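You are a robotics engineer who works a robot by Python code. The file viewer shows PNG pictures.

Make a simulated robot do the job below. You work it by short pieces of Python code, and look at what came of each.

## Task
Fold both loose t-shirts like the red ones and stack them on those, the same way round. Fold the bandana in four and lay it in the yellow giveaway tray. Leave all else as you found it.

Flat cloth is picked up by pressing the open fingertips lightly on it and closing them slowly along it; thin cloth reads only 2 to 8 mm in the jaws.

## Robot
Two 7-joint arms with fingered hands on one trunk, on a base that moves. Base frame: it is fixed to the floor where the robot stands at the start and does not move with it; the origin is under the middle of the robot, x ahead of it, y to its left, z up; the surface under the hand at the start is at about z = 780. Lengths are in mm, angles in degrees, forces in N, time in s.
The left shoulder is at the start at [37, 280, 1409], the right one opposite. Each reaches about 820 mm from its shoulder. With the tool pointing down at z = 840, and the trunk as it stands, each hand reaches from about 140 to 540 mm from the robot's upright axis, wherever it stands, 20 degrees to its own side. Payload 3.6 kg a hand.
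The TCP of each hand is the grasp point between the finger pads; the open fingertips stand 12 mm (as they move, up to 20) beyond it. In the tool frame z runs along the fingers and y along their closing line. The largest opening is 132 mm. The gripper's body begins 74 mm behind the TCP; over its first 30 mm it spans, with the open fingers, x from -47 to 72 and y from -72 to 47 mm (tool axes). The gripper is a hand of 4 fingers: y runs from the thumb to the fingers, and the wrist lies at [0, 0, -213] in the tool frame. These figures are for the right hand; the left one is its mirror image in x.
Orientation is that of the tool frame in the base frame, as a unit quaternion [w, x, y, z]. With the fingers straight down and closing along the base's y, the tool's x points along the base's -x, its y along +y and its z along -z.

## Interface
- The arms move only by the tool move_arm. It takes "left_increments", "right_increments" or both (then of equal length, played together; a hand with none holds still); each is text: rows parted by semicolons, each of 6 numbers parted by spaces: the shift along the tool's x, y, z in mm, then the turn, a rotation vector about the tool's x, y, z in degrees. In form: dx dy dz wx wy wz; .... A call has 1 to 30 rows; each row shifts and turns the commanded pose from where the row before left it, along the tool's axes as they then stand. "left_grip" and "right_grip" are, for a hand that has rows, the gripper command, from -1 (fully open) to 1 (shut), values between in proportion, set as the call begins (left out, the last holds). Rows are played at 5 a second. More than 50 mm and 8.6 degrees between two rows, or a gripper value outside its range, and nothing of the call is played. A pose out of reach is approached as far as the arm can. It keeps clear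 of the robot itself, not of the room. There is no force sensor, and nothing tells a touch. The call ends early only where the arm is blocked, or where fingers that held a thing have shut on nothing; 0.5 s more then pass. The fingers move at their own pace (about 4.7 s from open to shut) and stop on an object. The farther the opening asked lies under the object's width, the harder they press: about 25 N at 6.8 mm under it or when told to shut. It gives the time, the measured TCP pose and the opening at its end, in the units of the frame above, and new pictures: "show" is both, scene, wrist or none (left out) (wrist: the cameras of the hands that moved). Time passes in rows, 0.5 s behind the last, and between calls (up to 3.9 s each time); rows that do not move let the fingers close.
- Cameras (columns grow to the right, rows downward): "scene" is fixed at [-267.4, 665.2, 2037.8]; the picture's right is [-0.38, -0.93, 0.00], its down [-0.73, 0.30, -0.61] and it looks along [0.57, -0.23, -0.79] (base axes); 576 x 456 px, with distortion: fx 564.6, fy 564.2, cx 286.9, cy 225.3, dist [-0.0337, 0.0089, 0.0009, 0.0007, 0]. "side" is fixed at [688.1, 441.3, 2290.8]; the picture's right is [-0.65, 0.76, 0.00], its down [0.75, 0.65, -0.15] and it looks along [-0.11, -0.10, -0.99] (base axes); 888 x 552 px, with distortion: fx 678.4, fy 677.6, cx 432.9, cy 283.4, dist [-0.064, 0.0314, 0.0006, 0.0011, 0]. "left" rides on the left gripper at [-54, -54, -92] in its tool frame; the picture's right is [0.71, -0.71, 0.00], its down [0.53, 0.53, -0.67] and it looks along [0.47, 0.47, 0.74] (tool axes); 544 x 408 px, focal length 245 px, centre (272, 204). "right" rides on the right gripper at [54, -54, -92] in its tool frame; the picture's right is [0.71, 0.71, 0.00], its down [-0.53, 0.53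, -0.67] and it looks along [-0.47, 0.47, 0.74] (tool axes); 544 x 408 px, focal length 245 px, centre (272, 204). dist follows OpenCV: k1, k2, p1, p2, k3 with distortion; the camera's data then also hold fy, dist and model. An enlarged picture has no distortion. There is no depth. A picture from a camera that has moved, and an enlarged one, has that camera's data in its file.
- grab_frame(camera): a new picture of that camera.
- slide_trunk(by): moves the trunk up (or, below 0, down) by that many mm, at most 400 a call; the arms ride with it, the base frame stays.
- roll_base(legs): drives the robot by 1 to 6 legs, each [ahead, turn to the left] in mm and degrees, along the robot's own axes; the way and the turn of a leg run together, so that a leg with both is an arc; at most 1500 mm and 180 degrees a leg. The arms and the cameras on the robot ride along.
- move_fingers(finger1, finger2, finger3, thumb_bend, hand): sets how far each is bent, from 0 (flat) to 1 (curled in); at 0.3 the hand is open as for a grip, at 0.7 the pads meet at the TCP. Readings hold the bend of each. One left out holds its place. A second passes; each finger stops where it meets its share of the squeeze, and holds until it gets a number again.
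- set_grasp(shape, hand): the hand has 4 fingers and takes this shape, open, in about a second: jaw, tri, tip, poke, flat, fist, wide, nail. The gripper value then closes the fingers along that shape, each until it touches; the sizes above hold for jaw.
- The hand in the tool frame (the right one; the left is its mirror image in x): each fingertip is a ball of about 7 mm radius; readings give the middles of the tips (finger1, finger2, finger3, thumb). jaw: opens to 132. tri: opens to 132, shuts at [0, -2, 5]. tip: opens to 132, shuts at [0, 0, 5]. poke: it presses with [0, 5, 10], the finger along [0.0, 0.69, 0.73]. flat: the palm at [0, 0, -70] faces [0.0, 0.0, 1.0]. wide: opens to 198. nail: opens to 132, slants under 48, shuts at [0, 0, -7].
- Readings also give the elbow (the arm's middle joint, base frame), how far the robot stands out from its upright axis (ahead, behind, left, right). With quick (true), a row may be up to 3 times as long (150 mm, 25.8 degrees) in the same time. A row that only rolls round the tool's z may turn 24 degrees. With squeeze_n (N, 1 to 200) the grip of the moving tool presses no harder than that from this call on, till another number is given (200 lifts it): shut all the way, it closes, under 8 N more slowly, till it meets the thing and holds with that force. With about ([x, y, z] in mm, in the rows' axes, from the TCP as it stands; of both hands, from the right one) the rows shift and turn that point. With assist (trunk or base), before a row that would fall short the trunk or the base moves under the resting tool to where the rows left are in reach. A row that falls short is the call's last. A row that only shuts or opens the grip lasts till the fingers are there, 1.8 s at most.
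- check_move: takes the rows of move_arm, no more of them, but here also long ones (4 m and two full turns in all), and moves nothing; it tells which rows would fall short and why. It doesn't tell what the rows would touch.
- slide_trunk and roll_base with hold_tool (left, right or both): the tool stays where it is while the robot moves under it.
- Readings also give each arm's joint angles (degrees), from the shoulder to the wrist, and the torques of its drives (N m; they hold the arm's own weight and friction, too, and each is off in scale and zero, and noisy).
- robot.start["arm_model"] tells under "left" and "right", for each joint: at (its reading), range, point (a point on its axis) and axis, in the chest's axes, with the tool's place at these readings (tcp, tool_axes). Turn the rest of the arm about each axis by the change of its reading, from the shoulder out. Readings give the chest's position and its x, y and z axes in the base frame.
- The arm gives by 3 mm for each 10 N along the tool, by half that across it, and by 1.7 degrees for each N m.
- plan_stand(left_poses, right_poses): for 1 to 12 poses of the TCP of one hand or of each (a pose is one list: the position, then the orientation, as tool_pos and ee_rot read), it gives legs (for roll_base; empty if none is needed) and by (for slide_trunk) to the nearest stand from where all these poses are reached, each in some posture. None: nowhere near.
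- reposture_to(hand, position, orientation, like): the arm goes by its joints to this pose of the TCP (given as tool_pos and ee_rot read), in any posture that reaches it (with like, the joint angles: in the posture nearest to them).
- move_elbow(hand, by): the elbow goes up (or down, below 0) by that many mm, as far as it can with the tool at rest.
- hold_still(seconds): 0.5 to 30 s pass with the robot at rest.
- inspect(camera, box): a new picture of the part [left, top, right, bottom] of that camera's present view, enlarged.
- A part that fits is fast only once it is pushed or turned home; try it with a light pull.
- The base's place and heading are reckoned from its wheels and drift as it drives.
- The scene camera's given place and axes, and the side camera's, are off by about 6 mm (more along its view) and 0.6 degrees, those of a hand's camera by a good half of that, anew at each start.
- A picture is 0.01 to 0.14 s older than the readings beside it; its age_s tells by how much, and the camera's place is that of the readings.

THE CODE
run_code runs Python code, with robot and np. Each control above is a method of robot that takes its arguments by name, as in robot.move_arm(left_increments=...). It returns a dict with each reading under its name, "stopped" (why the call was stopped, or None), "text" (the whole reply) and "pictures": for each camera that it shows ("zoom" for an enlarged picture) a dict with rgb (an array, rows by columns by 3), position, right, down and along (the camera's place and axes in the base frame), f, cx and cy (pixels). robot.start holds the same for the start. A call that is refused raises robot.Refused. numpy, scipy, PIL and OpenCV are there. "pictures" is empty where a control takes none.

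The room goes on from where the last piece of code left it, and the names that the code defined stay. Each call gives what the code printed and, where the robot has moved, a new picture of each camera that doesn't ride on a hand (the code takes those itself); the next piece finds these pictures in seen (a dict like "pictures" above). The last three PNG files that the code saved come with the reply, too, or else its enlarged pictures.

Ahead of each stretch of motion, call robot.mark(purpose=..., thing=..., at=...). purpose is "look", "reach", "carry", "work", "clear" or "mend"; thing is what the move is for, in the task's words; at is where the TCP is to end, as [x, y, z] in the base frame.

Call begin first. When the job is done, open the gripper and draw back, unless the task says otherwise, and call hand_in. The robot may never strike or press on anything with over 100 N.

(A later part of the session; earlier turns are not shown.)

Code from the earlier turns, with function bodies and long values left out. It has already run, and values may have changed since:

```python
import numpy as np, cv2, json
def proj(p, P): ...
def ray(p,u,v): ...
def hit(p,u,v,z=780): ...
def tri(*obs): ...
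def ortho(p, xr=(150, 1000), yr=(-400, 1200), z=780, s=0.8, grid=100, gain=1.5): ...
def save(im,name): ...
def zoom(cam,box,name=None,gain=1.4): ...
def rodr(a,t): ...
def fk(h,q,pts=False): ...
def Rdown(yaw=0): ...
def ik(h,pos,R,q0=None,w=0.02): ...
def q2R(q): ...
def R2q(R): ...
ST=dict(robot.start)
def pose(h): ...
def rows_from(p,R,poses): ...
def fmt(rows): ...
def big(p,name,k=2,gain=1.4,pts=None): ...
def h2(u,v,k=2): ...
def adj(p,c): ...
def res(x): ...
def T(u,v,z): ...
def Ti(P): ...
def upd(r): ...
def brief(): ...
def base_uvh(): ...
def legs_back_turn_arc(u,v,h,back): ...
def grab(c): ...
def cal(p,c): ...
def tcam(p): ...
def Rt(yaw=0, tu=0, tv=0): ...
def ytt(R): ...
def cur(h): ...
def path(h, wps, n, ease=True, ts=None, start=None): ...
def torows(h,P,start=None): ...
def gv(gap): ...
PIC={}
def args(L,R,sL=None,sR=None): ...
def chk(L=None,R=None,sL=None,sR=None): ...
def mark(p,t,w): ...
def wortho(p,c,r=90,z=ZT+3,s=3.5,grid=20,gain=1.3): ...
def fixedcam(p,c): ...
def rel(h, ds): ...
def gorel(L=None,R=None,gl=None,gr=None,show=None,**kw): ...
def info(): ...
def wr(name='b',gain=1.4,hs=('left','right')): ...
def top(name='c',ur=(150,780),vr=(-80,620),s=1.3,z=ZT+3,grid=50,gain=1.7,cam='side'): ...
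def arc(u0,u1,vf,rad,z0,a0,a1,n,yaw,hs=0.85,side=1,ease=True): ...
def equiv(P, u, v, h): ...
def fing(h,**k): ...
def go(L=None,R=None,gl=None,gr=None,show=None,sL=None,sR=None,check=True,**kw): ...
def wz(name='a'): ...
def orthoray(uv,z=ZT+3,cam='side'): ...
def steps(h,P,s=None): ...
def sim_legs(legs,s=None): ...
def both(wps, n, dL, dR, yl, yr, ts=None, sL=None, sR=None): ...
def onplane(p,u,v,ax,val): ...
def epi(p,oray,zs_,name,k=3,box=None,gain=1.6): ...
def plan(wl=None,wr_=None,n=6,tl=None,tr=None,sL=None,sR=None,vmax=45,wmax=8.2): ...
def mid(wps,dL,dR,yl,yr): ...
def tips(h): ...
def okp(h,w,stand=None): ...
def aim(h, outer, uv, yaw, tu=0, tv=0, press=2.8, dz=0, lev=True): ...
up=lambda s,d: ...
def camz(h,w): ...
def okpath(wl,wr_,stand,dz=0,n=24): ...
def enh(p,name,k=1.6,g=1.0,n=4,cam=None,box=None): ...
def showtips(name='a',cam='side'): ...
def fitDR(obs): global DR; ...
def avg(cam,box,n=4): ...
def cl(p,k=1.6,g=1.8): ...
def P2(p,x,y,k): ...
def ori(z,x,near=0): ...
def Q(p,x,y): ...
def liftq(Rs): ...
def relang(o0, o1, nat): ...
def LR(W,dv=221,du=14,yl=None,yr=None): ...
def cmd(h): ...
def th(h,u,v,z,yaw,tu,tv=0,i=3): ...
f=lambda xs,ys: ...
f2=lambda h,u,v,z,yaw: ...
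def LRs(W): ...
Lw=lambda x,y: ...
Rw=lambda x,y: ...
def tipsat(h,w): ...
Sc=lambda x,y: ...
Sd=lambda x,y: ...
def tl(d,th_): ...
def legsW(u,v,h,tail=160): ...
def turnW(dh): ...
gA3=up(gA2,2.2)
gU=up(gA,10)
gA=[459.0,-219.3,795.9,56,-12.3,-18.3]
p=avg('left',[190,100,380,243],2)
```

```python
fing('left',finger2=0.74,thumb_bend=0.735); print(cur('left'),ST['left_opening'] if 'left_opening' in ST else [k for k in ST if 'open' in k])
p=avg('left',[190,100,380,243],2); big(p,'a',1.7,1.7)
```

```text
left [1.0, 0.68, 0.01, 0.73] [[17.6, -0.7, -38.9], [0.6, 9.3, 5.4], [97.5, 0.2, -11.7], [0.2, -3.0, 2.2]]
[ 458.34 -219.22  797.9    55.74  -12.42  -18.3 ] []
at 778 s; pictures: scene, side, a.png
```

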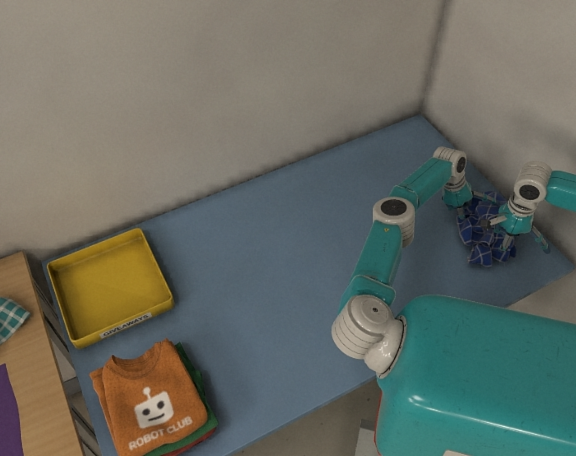

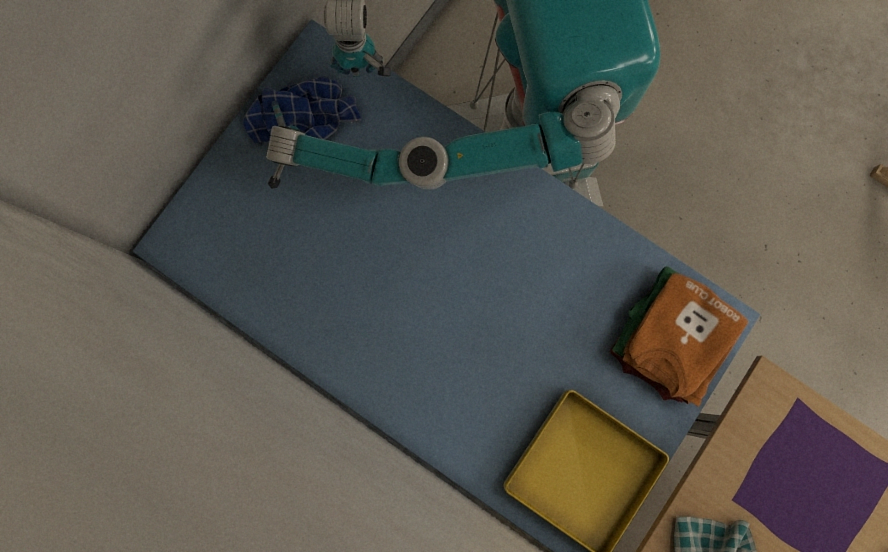

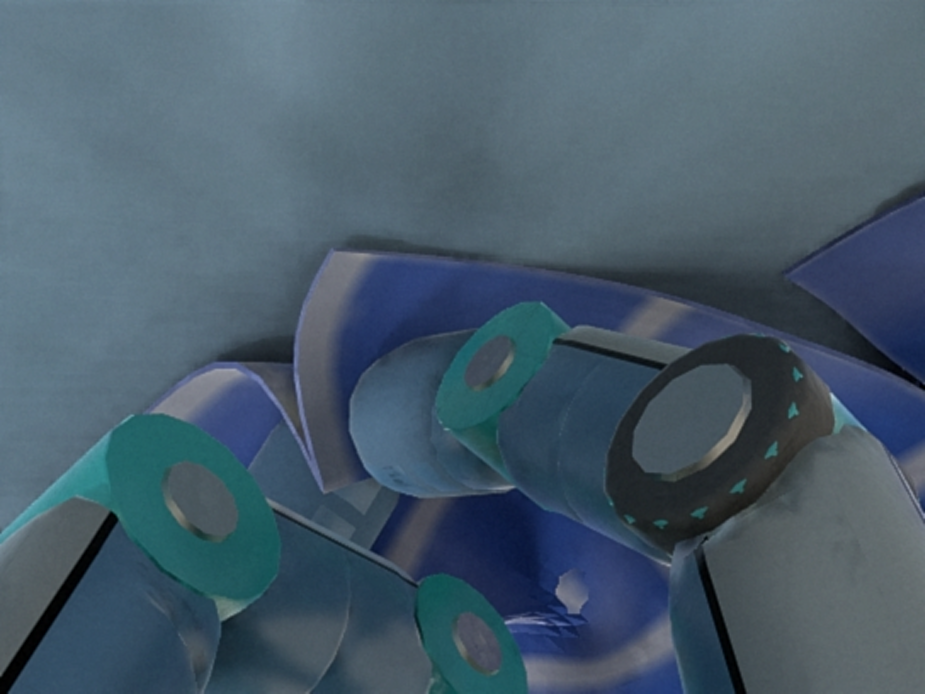

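```python
mark('work','bandana',[500,-100,960])
r=go(np.array([up(gA,7)]),None,sL=gA)
fing('left',finger2=0.74,thumb_bend=0.735)
p=avg('left',[190,100,380,243],2); big(p,'a',1.7,1.7)
```

```text
left [1.0, 0.68, 0.01, 0.72] [[17.6, -0.7, -38.9], [0.6, 9.3, 5.4], [97.5, 0.2, -11.7], [-0.4, -2.7, 0.9]]
at 780 s; pictures: scene, side, a.png
```

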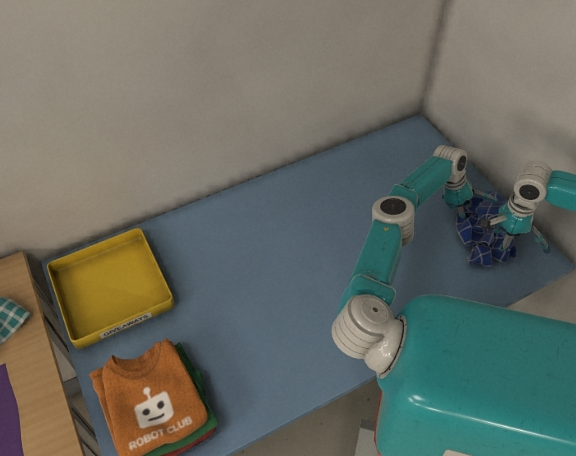

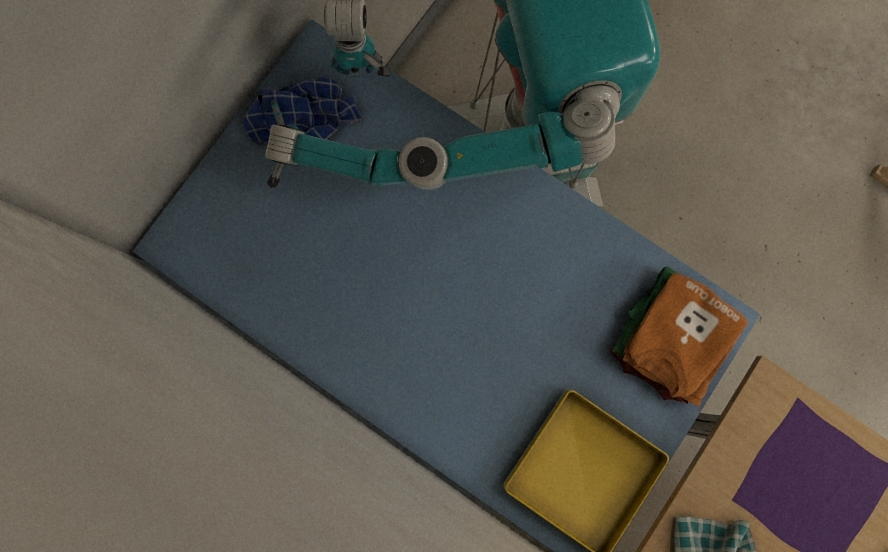

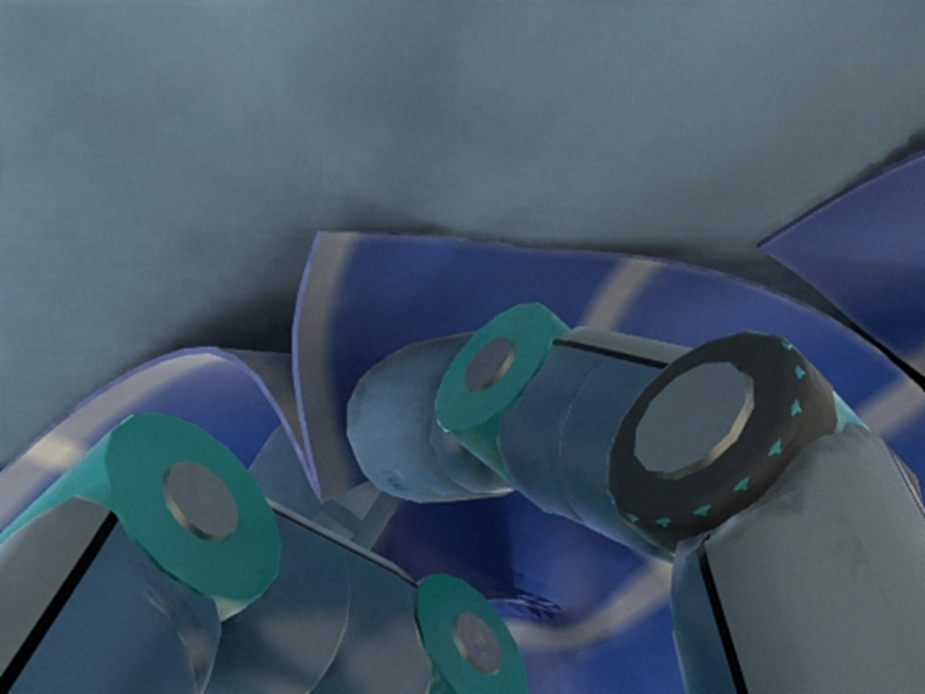

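```python
w=[550,-85,985,75,0,0]
mark('work','bandana',w)
L,_=plan([[470,-205,870,58,-10,-14],w],None,n=10)
r=go(L,None,show='wrist'); PIC['right']=grab('right')
print(cur('left'),ST['left_bend']); wr('a')
save(wortho(PIC['right'],(370,-180),r=150,s=2.8,grid=20,gain=1.6),'b')
im=top('c',ur=(220,620),vr=(-390,10),s=2.2,grid=20)
```

```text
[550.17 -84.18 985.2   75.11  -0.2    0.28] [1.0, 0.68, 0.01, 0.72]
at 783 s; pictures: scene, side, a.png, b.png, c.png
```

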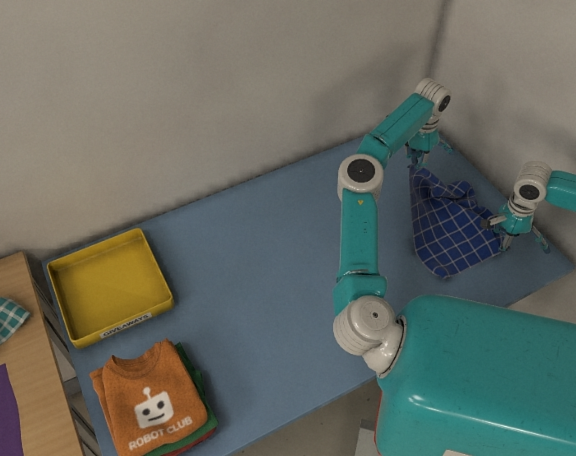

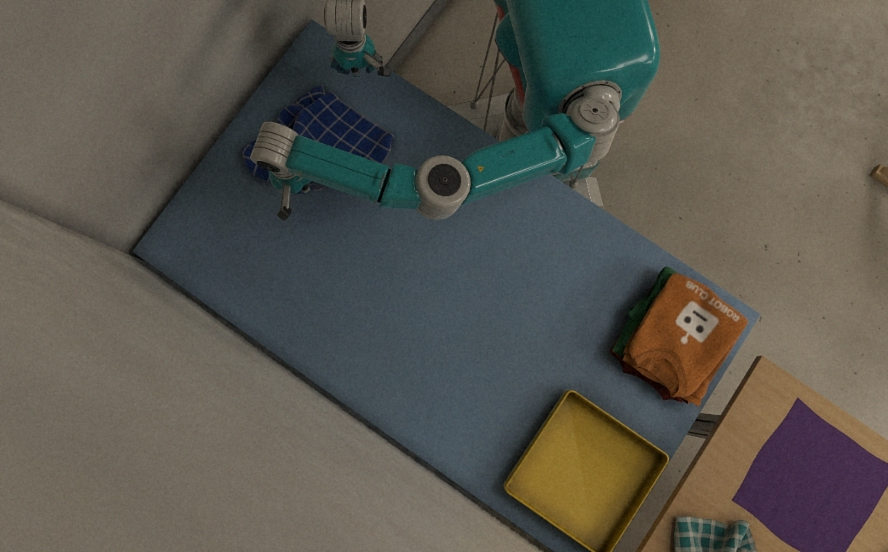

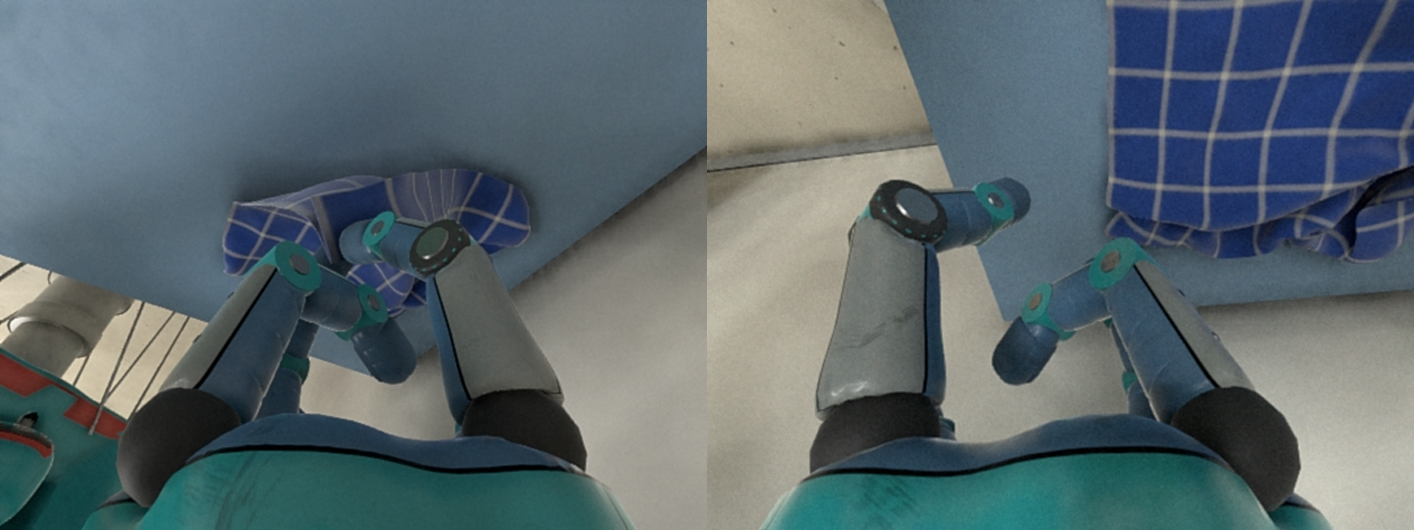

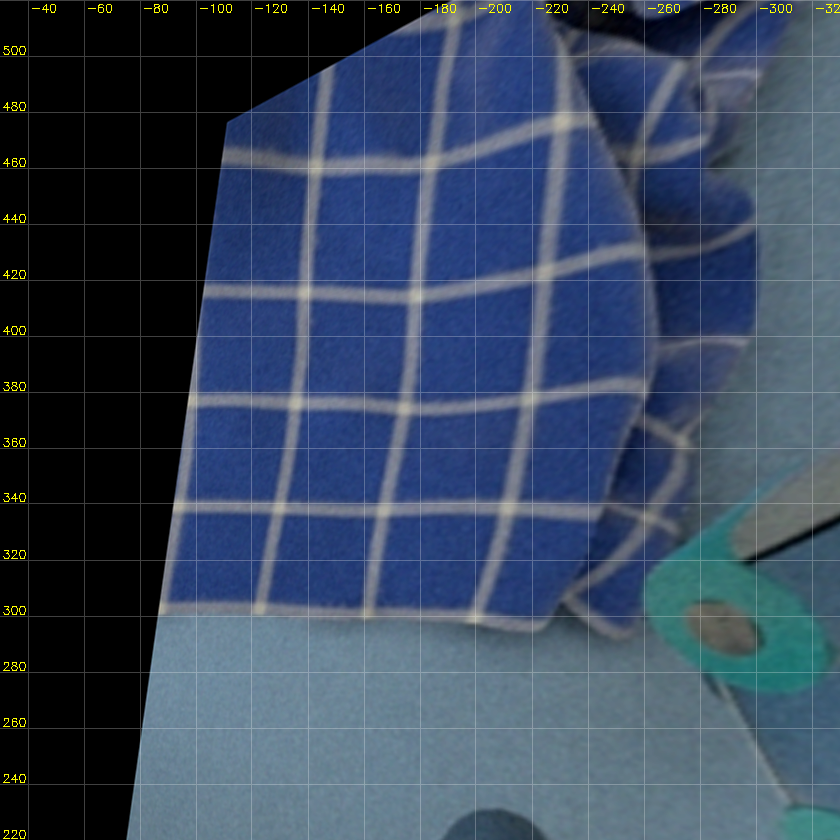

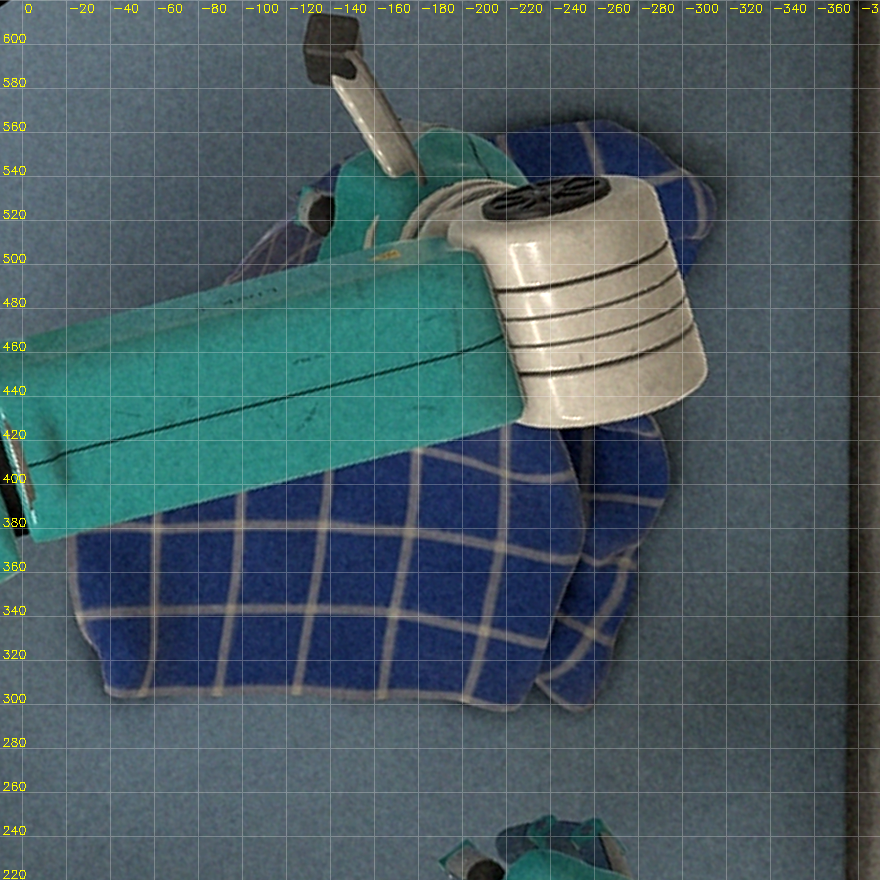

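```python
p0=fixedcam(grab('scene'),'scene'); c=proj(p0,np.array([420,-130,850.]))
ps=avg('scene',[int(c[0]-85),int(c[1]-75),int(c[0]+85),int(c[1]+65)],4); big(ps,'a',1.6,1.7)
p0=fixedcam(grab('side'),'side'); c=proj(p0,np.array([325,-45,783.]))
pd=avg('side',[int(c[0]-40),int(c[1]-25),int(c[0]+40),int(c[1]+25)],6); big(pd,'b',1.2,2.4)
pl=avg('left',[150,120,420,320],3); big(pl,'c',1.7,1.7)
```

```text
at 783 s; pictures: a.png, b.png, c.png
```

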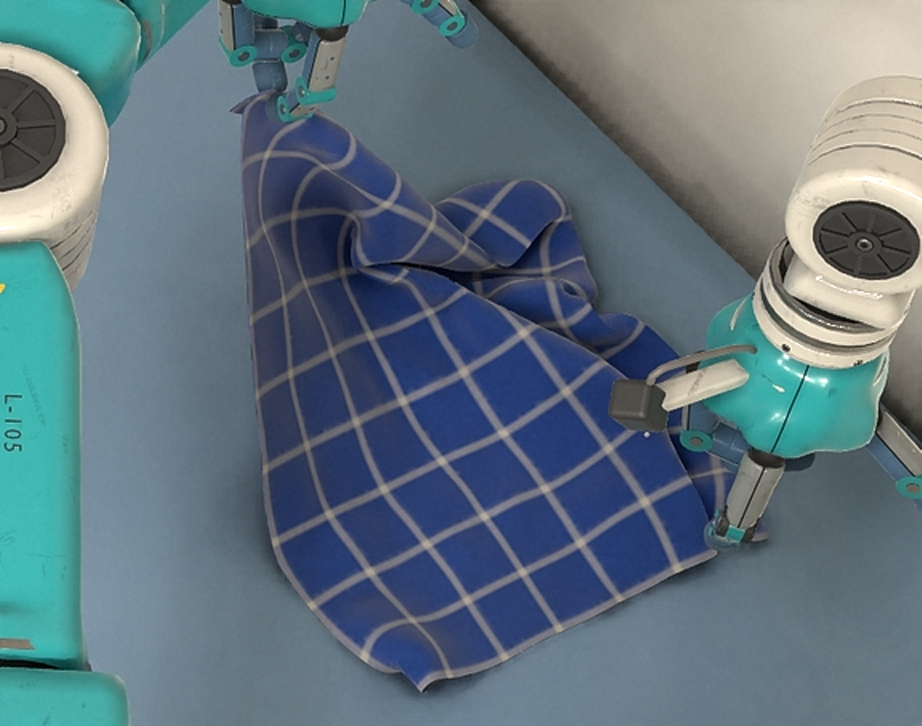

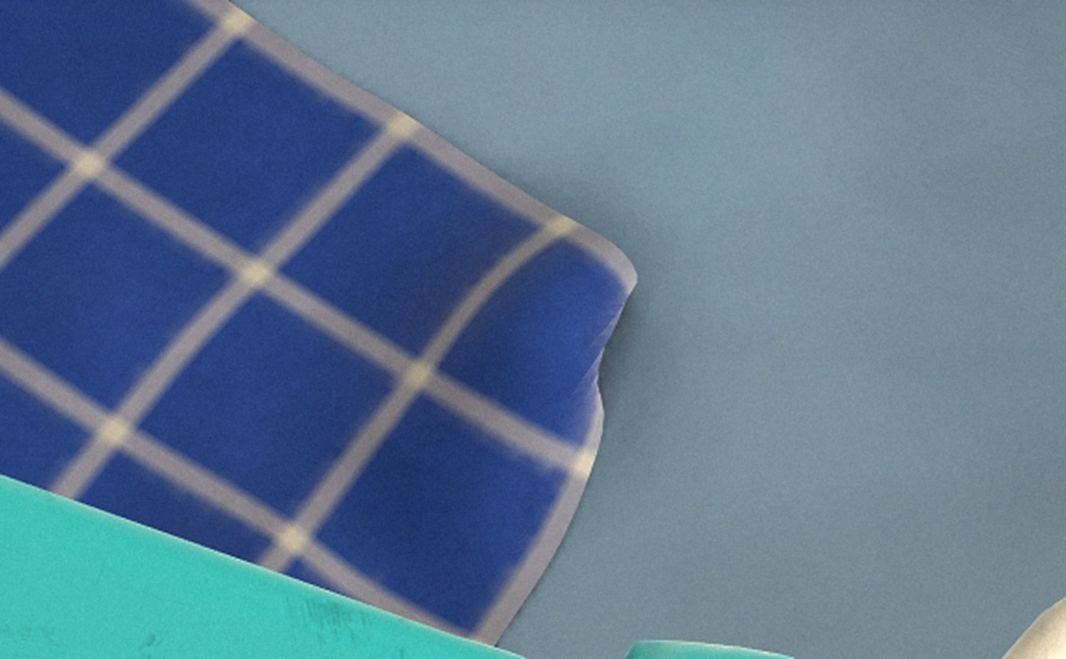

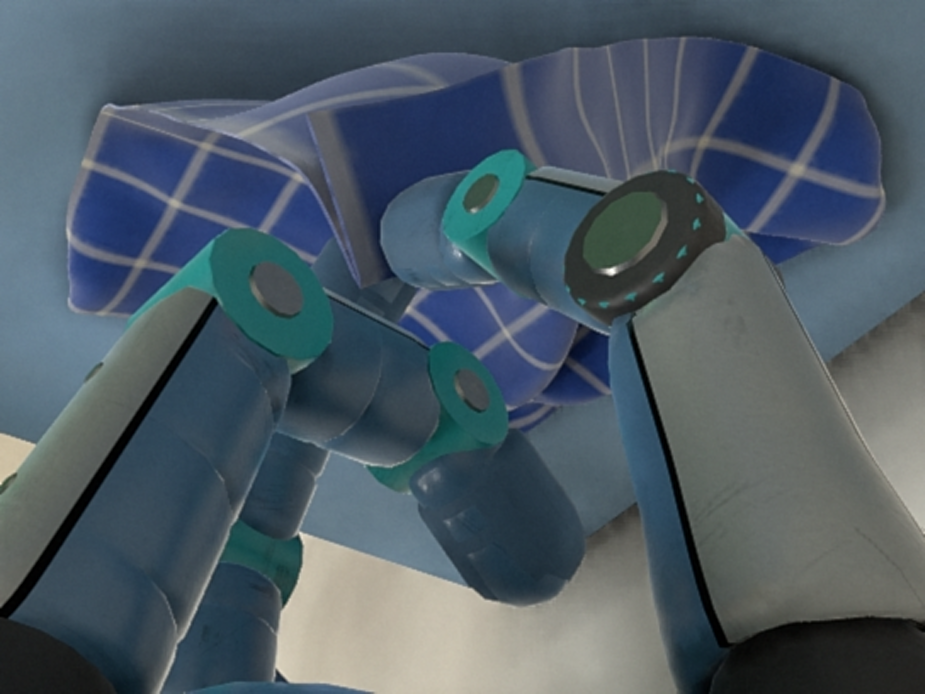

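```python
for nm,(x1,y1),(x2,y2) in [('l9',(375,652),(583,463)),('l8',(313,607),(None,None)),('foldBC',(422,690),(636,277)),('foldAB',(397,668),(598,385)),('BC1',(445,676),(560,225)),('BC2',(503,657),(400,127)),('x11',(411,620),(416,375))]:
    if x2 is not None: print(nm,tri((ps,x1/1.6,y1/1.6),(pd,x2/1.2,y2/1.2)))
    else: print(nm,hit(ps,x1/1.6,y1/1.6,786))
for t in(0,6,10,15,20):
    w=[348,-32,795,-88,0,t]; print(t,okp('right',w))
for t in(0,6):
    w=[348,-32,795,-88,0,t]; print('turn',t,[okp('right',w,turnW(dh)) for dh in(6,10,15)])
```

```text
l9 (array([339.86, -26.05, 787.17]), [1.3786636924288873, 1.3786636924288536])
l8 [377.5  -17.02 786.  ]
foldBC (array([308.38, -34.41, 789.8 ]), [1.5290342476886514, 1.529034247688566])
foldAB (array([326.8 , -31.32, 786.52]), [0.4123801943404528, 0.41238019434057105])
BC1 (array([308.79, -49.91, 791.13]), [2.375001179767244, 2.3750011797671786])
BC2 (array([307.25, -86.85, 783.39]), [1.64146915087329, 1.6414691508733266])
x11 (array([345.14, -56.29, 789.29]), [1.7587664627189634, 1.7587664627187758])
0 row 8 (row 8: the arm would meet the robot's body; short by 8.0 mm and 2.0 degrees; the last pose is in reach with the trunk moved by -50.0 mm; with a
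6 ok
10 ok
15 ok
20 ok
turn 0 ['ok', 'ok', 'ok']
turn 6 ['ok', 'ok', 'ok']
at 783 s; pictures: scene, side
```

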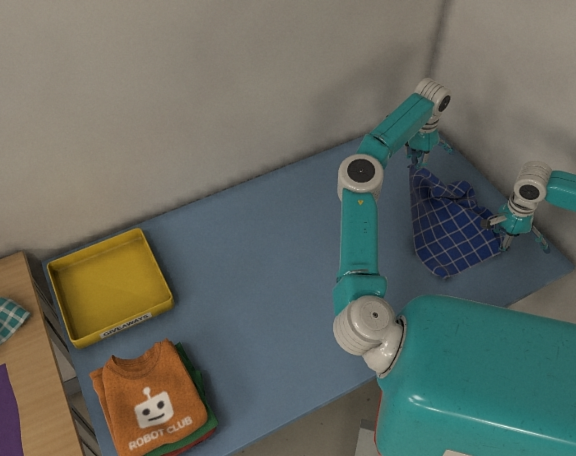

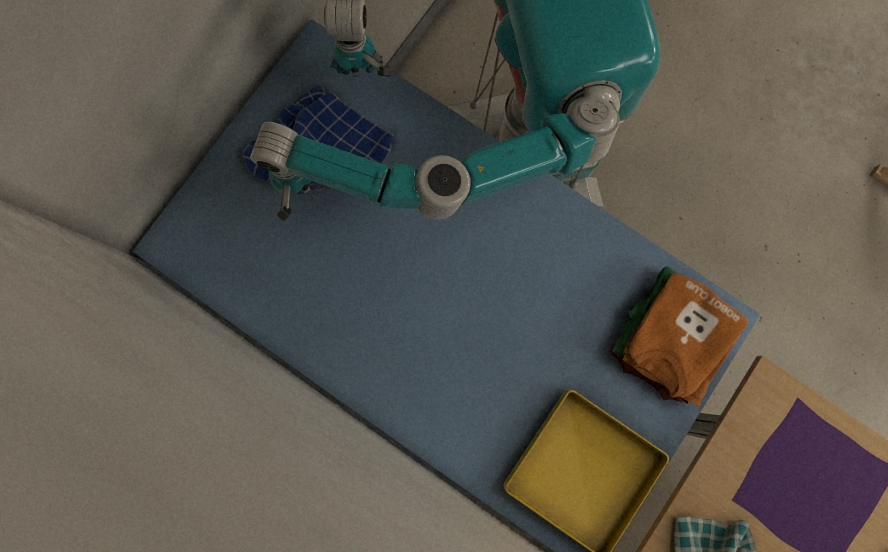

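```python
gB=aim('right',3,(331,-38),-80,-1,5,press=2.2)
print(np.round(gB,1),tipsat('right',gB).round(0),okp('right',gB))
mark('reach','bandana',gB)
_,R=plan(None,[[335,-55,860,-92,-1,4],up(gB,20)],n=8)
r=go(None,R,show='wrist')
print(cur('right'),tips('right').round(1),ST['right_fingertips'])
p=avg('right',[170,90,370,240],2); big(p,'a',1.7,1.7,pts=tipsat('right',gB)[[1,3]]-[0,0,4])
save(wortho(PIC['right'],(350,-40),r=60,s=7,grid=10,gain=1.7,z=785),'b')
```

```text
[353.3 -34.4 791.4 -80.   -0.6   5.1] [[ 357.  -54.  827.]
 [ 376.  -30.  786.]
 [ 370. -132.  793.]
 [ 331.  -38.  786.]] ok
[353.06 -35.11 811.4  -79.71  -0.53   4.84] [[ 356.4  -54.9  847.3]
 [ 375.8  -30.3  805.7]
 [ 370.2 -132.5  813.5]
 [ 330.8  -38.9  805.7]] [[-17.0, 0.0, -37.5], [0.2, 23.2, 5.9], [-98.3, -0.5, -10.5], [-0.2, -22.6, 5.6]]
at 785 s; pictures: scene, side, a.png, b.png
```

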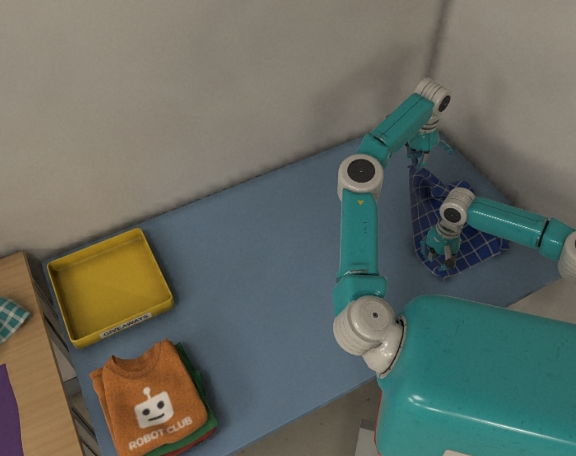

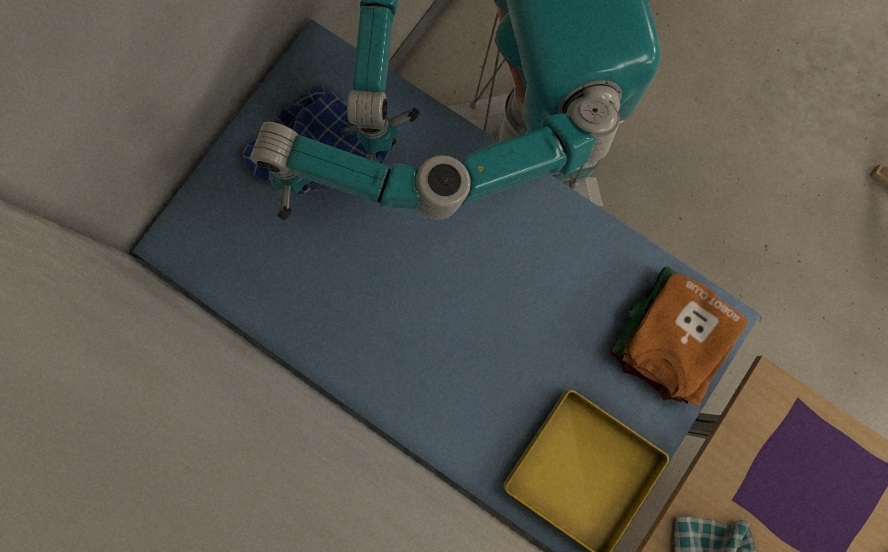

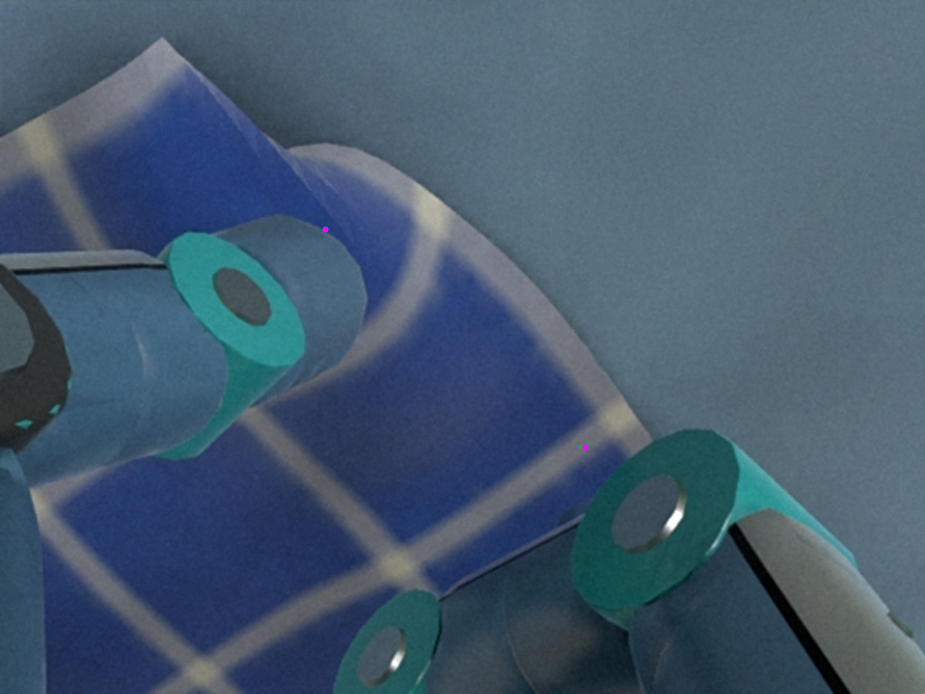

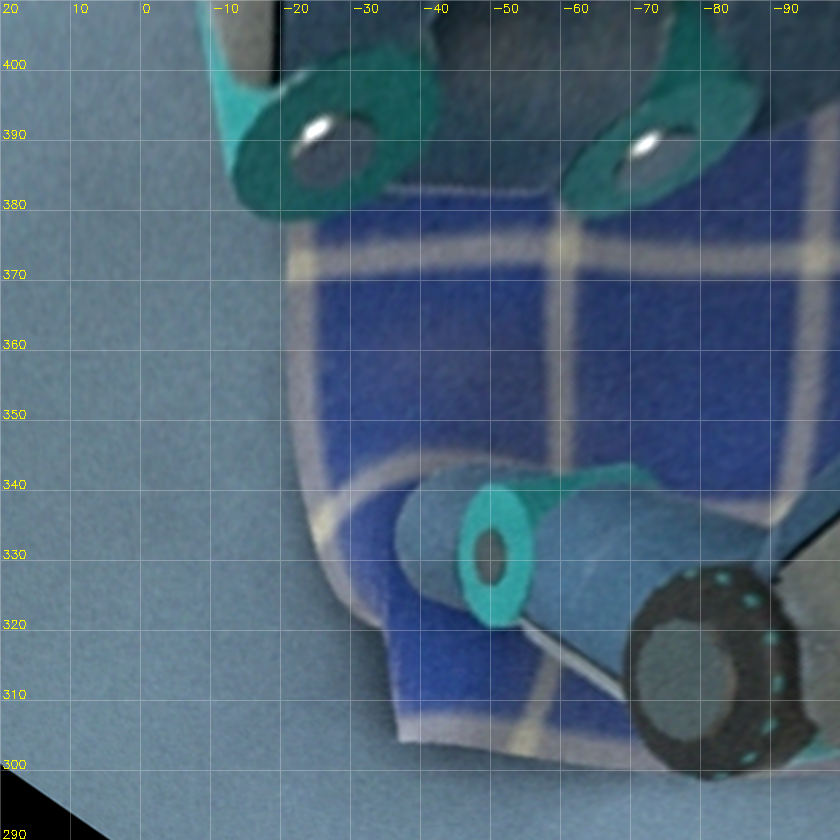

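```python
gB=aim('right',3,(334,-34.5),-85,-1,5,press=2.0)
r=go(None,np.array([up(gB,7),gB]))
print(np.round(gB,1),cur('right'),tips('right').round(1),ST['right_fingertips'])
p=avg('right',[170,90,370,240],2); big(p,'a',1.7,1.7)
```

```text
right hand would fall short: row 1 (row 1: the arm would meet the robot's body; short by 13.0 mm and 5.0 degrees; the last pose is in reach with the trunk moved by -50.0 mm; with assist the robot looks for a place from which the rows are in reach)
Traceback (most recent call last):
  File "code277", line 2, in <module>
    r=go(None,np.array([up(gB,7),gB]))
  File "code30", line 4, in go
    if check and not chk(L,R,sL,sR): raise RuntimeError('out of reach')
                                     ^^^^^^^^^^^^^^^^^^^^^^^^^^^^^^^^^^
RuntimeError: out of reach
at 785 s; pictures: scene, side
```

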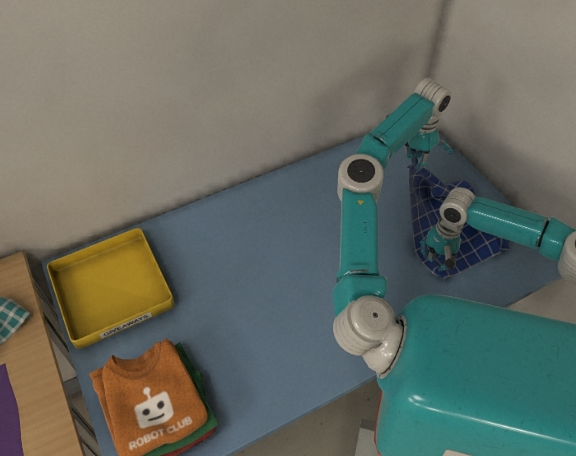

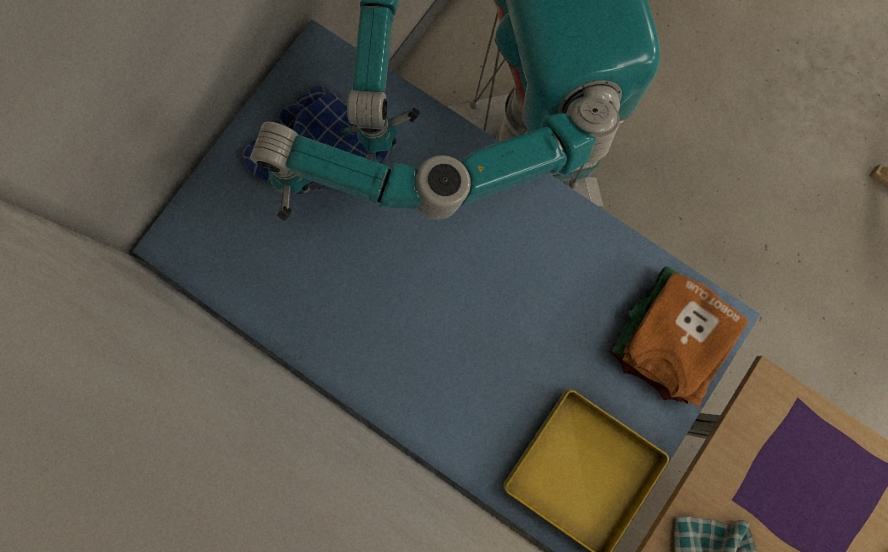

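```python
for yaw in(-80,-85):
  for tv in(5,6.5,8):
    g=aim('right',3,(333,-35),yaw,-1,tv,press=2.0)
    t=robot.check_move(**args(None,np.array([up(g,7),g,up(g,-2)])))['text']
    print(yaw,tv,np.round(g,1),'fall short' not in t,tipsat('right',g)[2].round(0))
print(Ti(ST['right_elbow']),Ti(ST['left_elbow']))
```

```text
-80 5 [355.3 -31.4 791.6 -80.   -0.6   5.1] False [ 372. -129.  793.]
-80 6.5 [355.3 -31.5 791.6 -80.   -0.8   6.5] False [ 372. -129.  791.]
-80 8 [355.3 -31.7 791.6 -80.   -1.1   8. ] False [ 372. -129.  788.]
-85 5 [355.5 -33.3 791.6 -85.   -0.1   5.1] False [ 364. -132.  793.]
-85 6.5 [355.5 -33.5 791.6 -85.   -0.3   6.6] True [ 364. -132.  791.]
-85 8 [355.5 -33.6 791.6 -85.   -0.4   8.1] True [ 364. -132.  788.]
[  89.09 -160.25 1069.  ] [ 443.07  179.26 1150.  ]
at 785 s; pictures: scene, side
```

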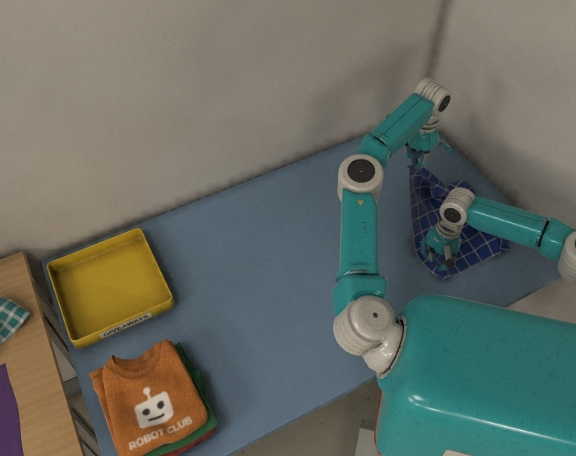

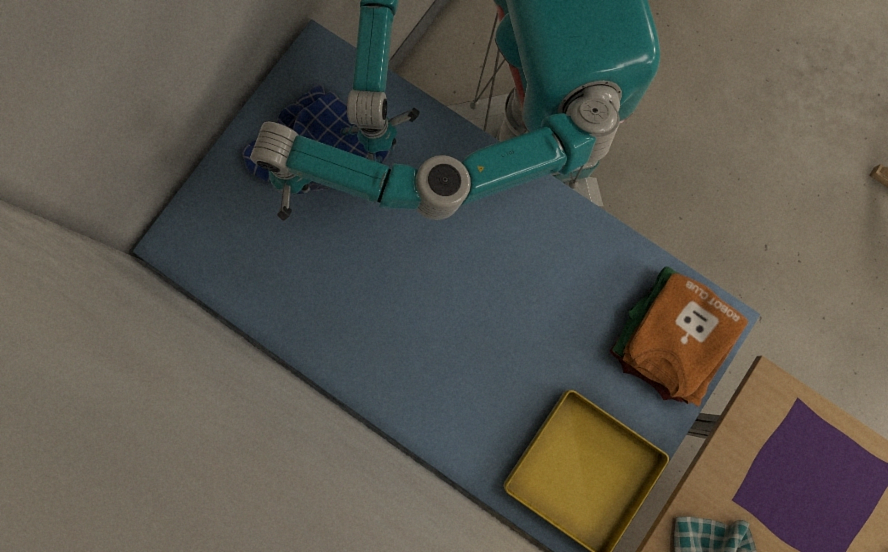

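```python
gB=aim('right',3,(333,-35),-85,-1,7,press=2.0)
r=go(None,np.array([up(gB,7),gB]))
print(np.round(gB,1),cur('right'),tips('right').round(1),ST['right_fingertips'])
p=avg('right',[170,90,370,240],2); big(p,'a',1.7,1.7)
```

```text
[355.5 -33.5 791.6 -85.   -0.3   7.1] [355.32 -32.52 792.7  -84.99  -0.13   7.46] [[ 356.9  -54.2  827.7]
 [ 378.4  -29.5  787.1]
 [ 363.4 -131.   790.4]
 [ 332.8  -33.9  786.9]] [[-17.0, 0.0, -37.5], [0.2, 23.2, 5.9], [-98.3, -0.5, -10.5], [-0.2, -22.6, 5.6]]
at 786 s; pictures: scene, side, a.png
```

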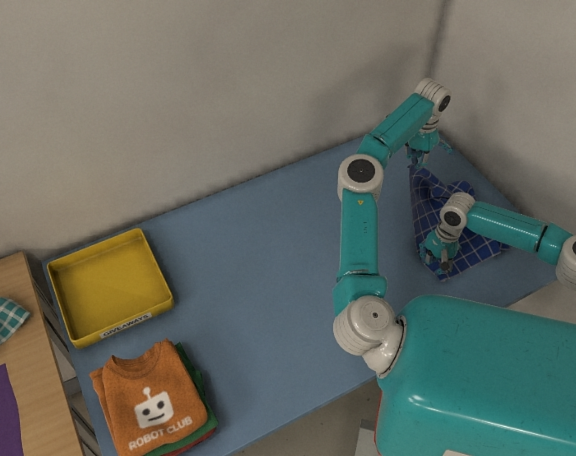

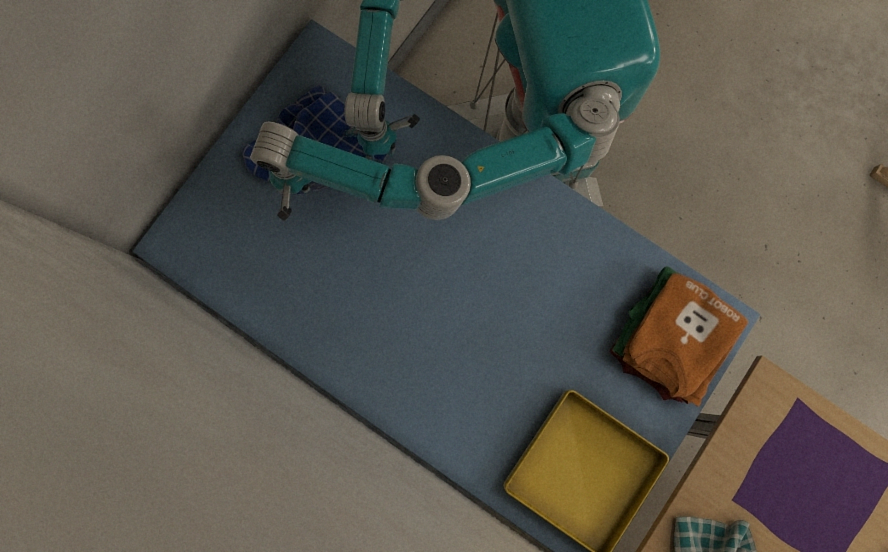

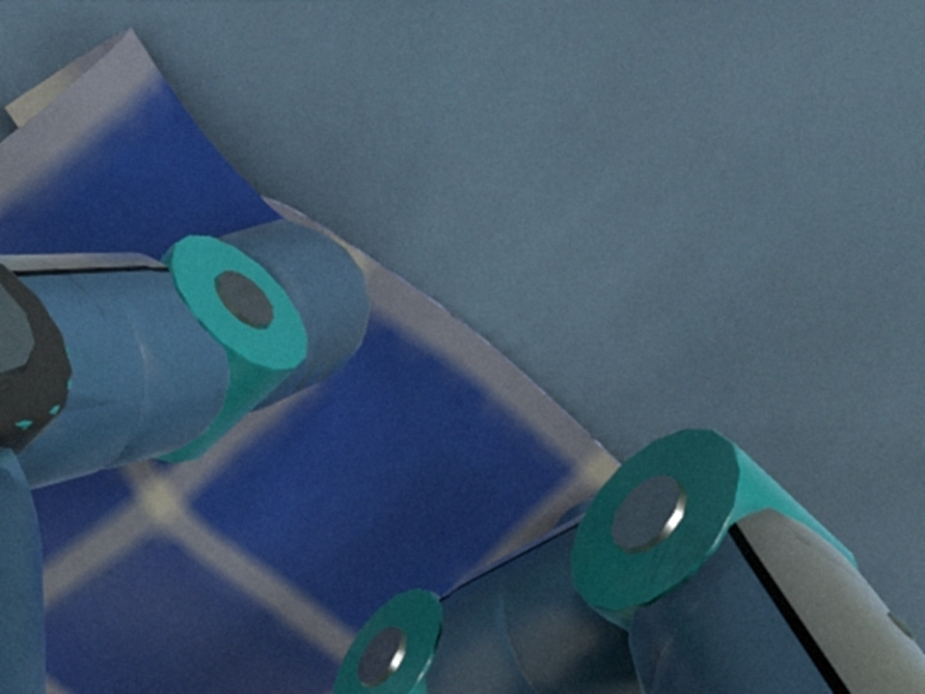

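```python
fing('right',finger2=0.635,thumb_bend=0.635); print(cur('right'))
p=avg('right',[170,90,370,240],2); big(p,'a',1.7,1.7)
```

```text
right [1.0, 0.63, 0.01, 0.64] [[-17.0, 0.0, -37.5], [-0.3, 17.8, 5.0], [-98.3, -0.5, -10.5], [0.1, -15.8, 2.9]]
[355.07 -33.   791.7  -84.99  -0.05   7.38]
at 788 s; pictures: scene, side, a.png
```

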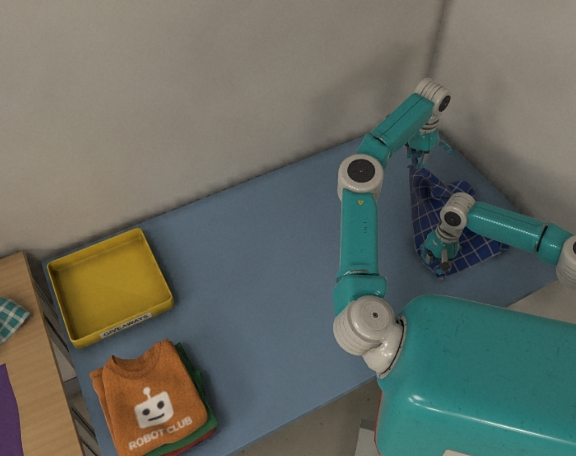

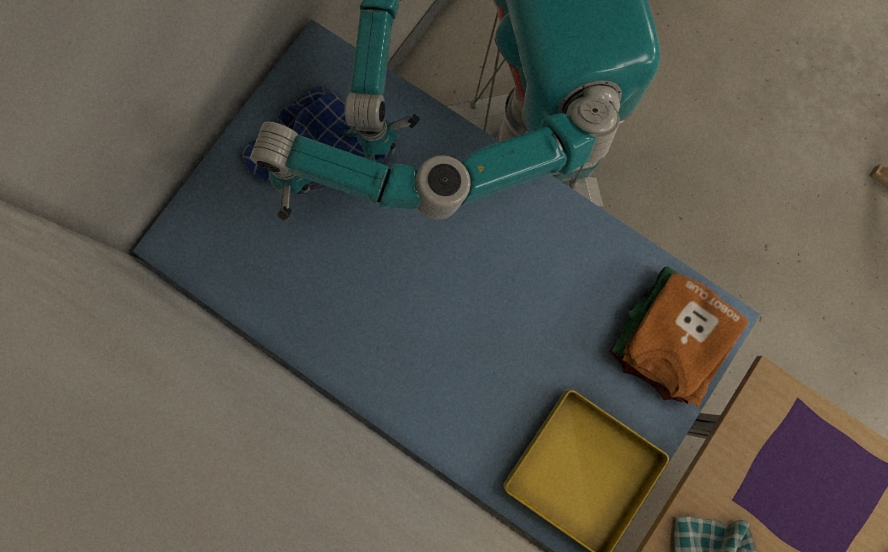

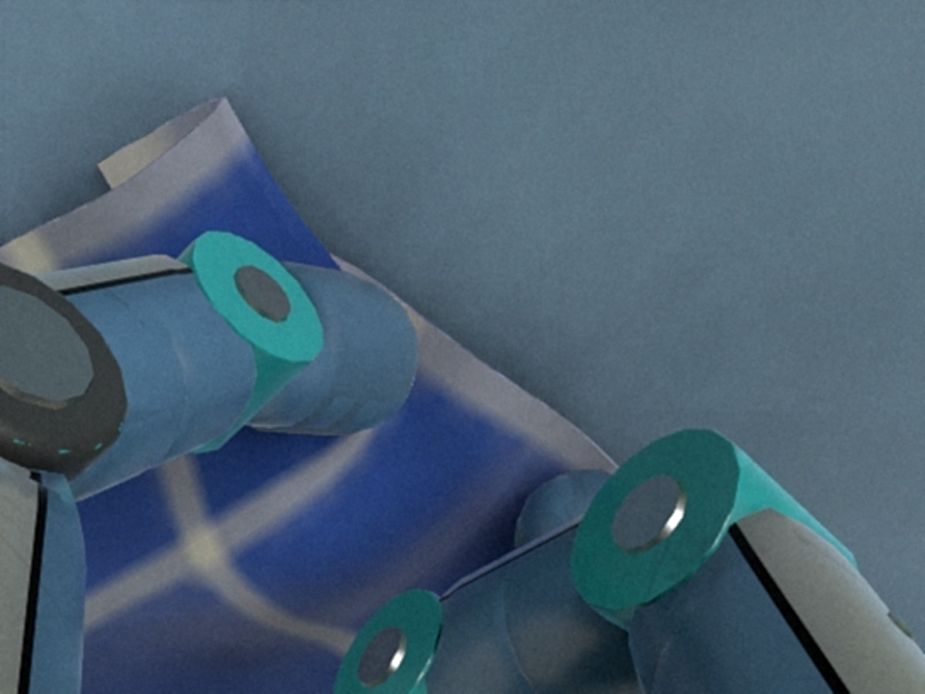

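```python
fing('right',finger2=0.575)
t=np.array(ST['right_fingertips']); print(tips('right').round(1))
gB2=list(gB); gB2[2]-=1.5; gB2[4]+=1.5
print(tipsat('right',gB2).round(1))
r=go(None,np.array([gB2]),sR=gB); print(cur('right'),tips('right').round(1))
p=avg('right',[170,90,370,240],2); big(p,'a',1.7,1.7)
```

```text
right [1.0, 0.58, 0.01, 0.64] [[-17.0, 0.0, -37.5], [0.1, 27.9, 4.9], [-98.3, -0.5, -10.5], [0.5, -15.0, 2.9]]
[[ 356.5  -54.6  826.4]
 [ 382.7  -29.8  786.8]
 [ 363.1 -131.5  789.1]
 [ 340.   -33.4  788.5]]
[[ 356.2  -54.9  825.3]
 [ 383.4  -30.4  786.1]
 [ 363.5 -132.1  788.6]
 [ 340.6  -34.   786.8]]
[354.28 -32.92 790.9  -84.99   0.92   7.38] [[ 355.2  -54.5  825.9]
 [ 382.1  -29.8  786.8]
 [ 362.3 -131.4  788.9]
 [ 339.3  -33.3  787.7]]
at 790 s; pictures: scene, side, a.png
```

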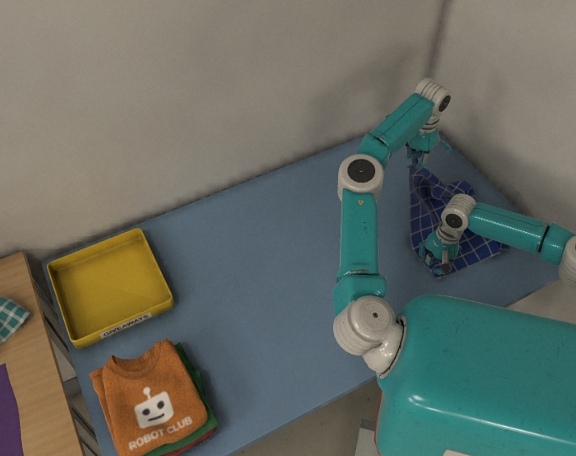

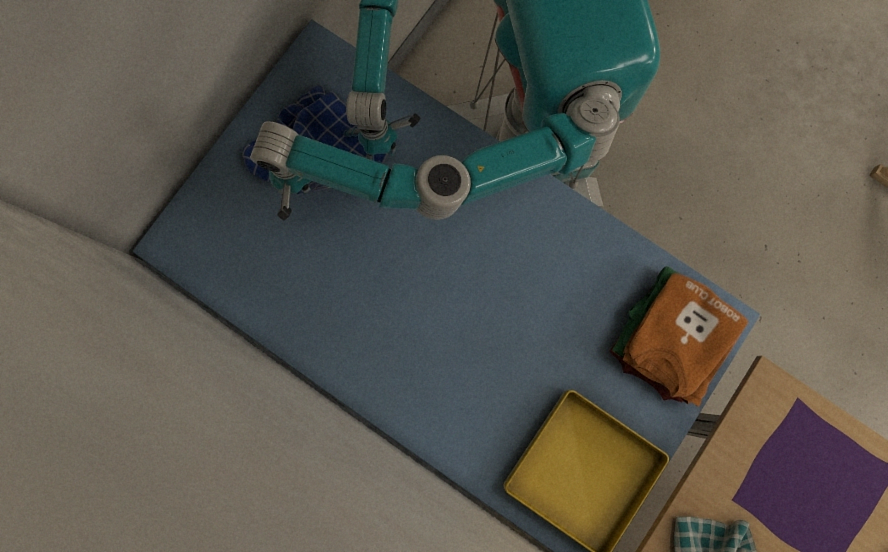

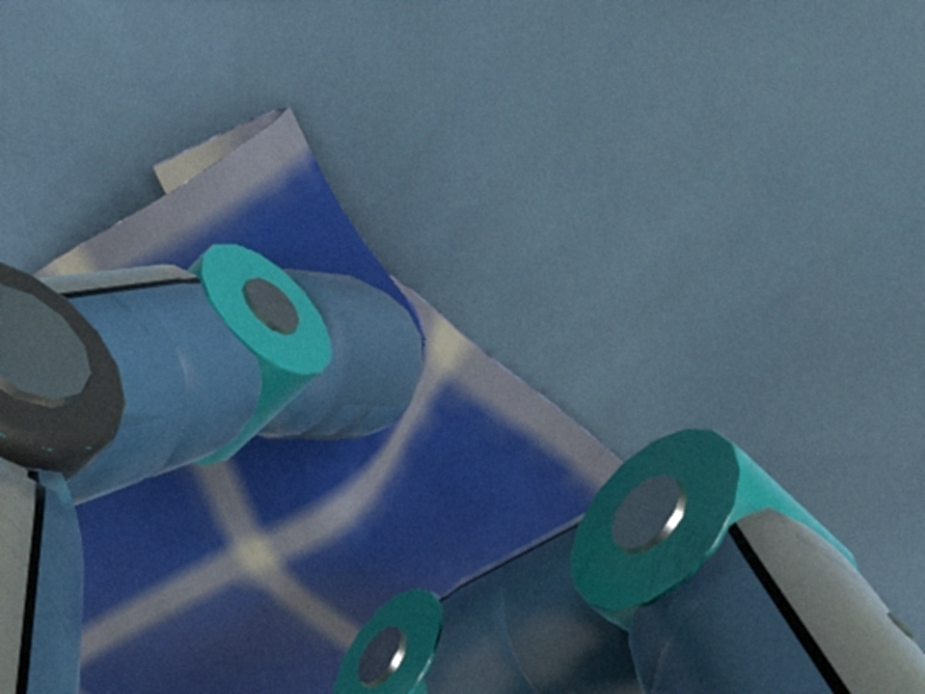

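```python
fing('right',finger2=0.635); print(cur('right'))
p=avg('right',[170,90,370,240],2); big(p,'a',1.7,1.7)
```

```text
right [1.0, 0.63, 0.01, 0.64] [[-17.0, 0.0, -37.5], [0.2, 19.0, 5.2], [-98.3, -0.5, -10.5], [-0.1, -15.8, 2.9]]
[354.58 -32.85 791.1  -84.99   1.     7.46]
at 791 s; pictures: scene, side, a.png
```

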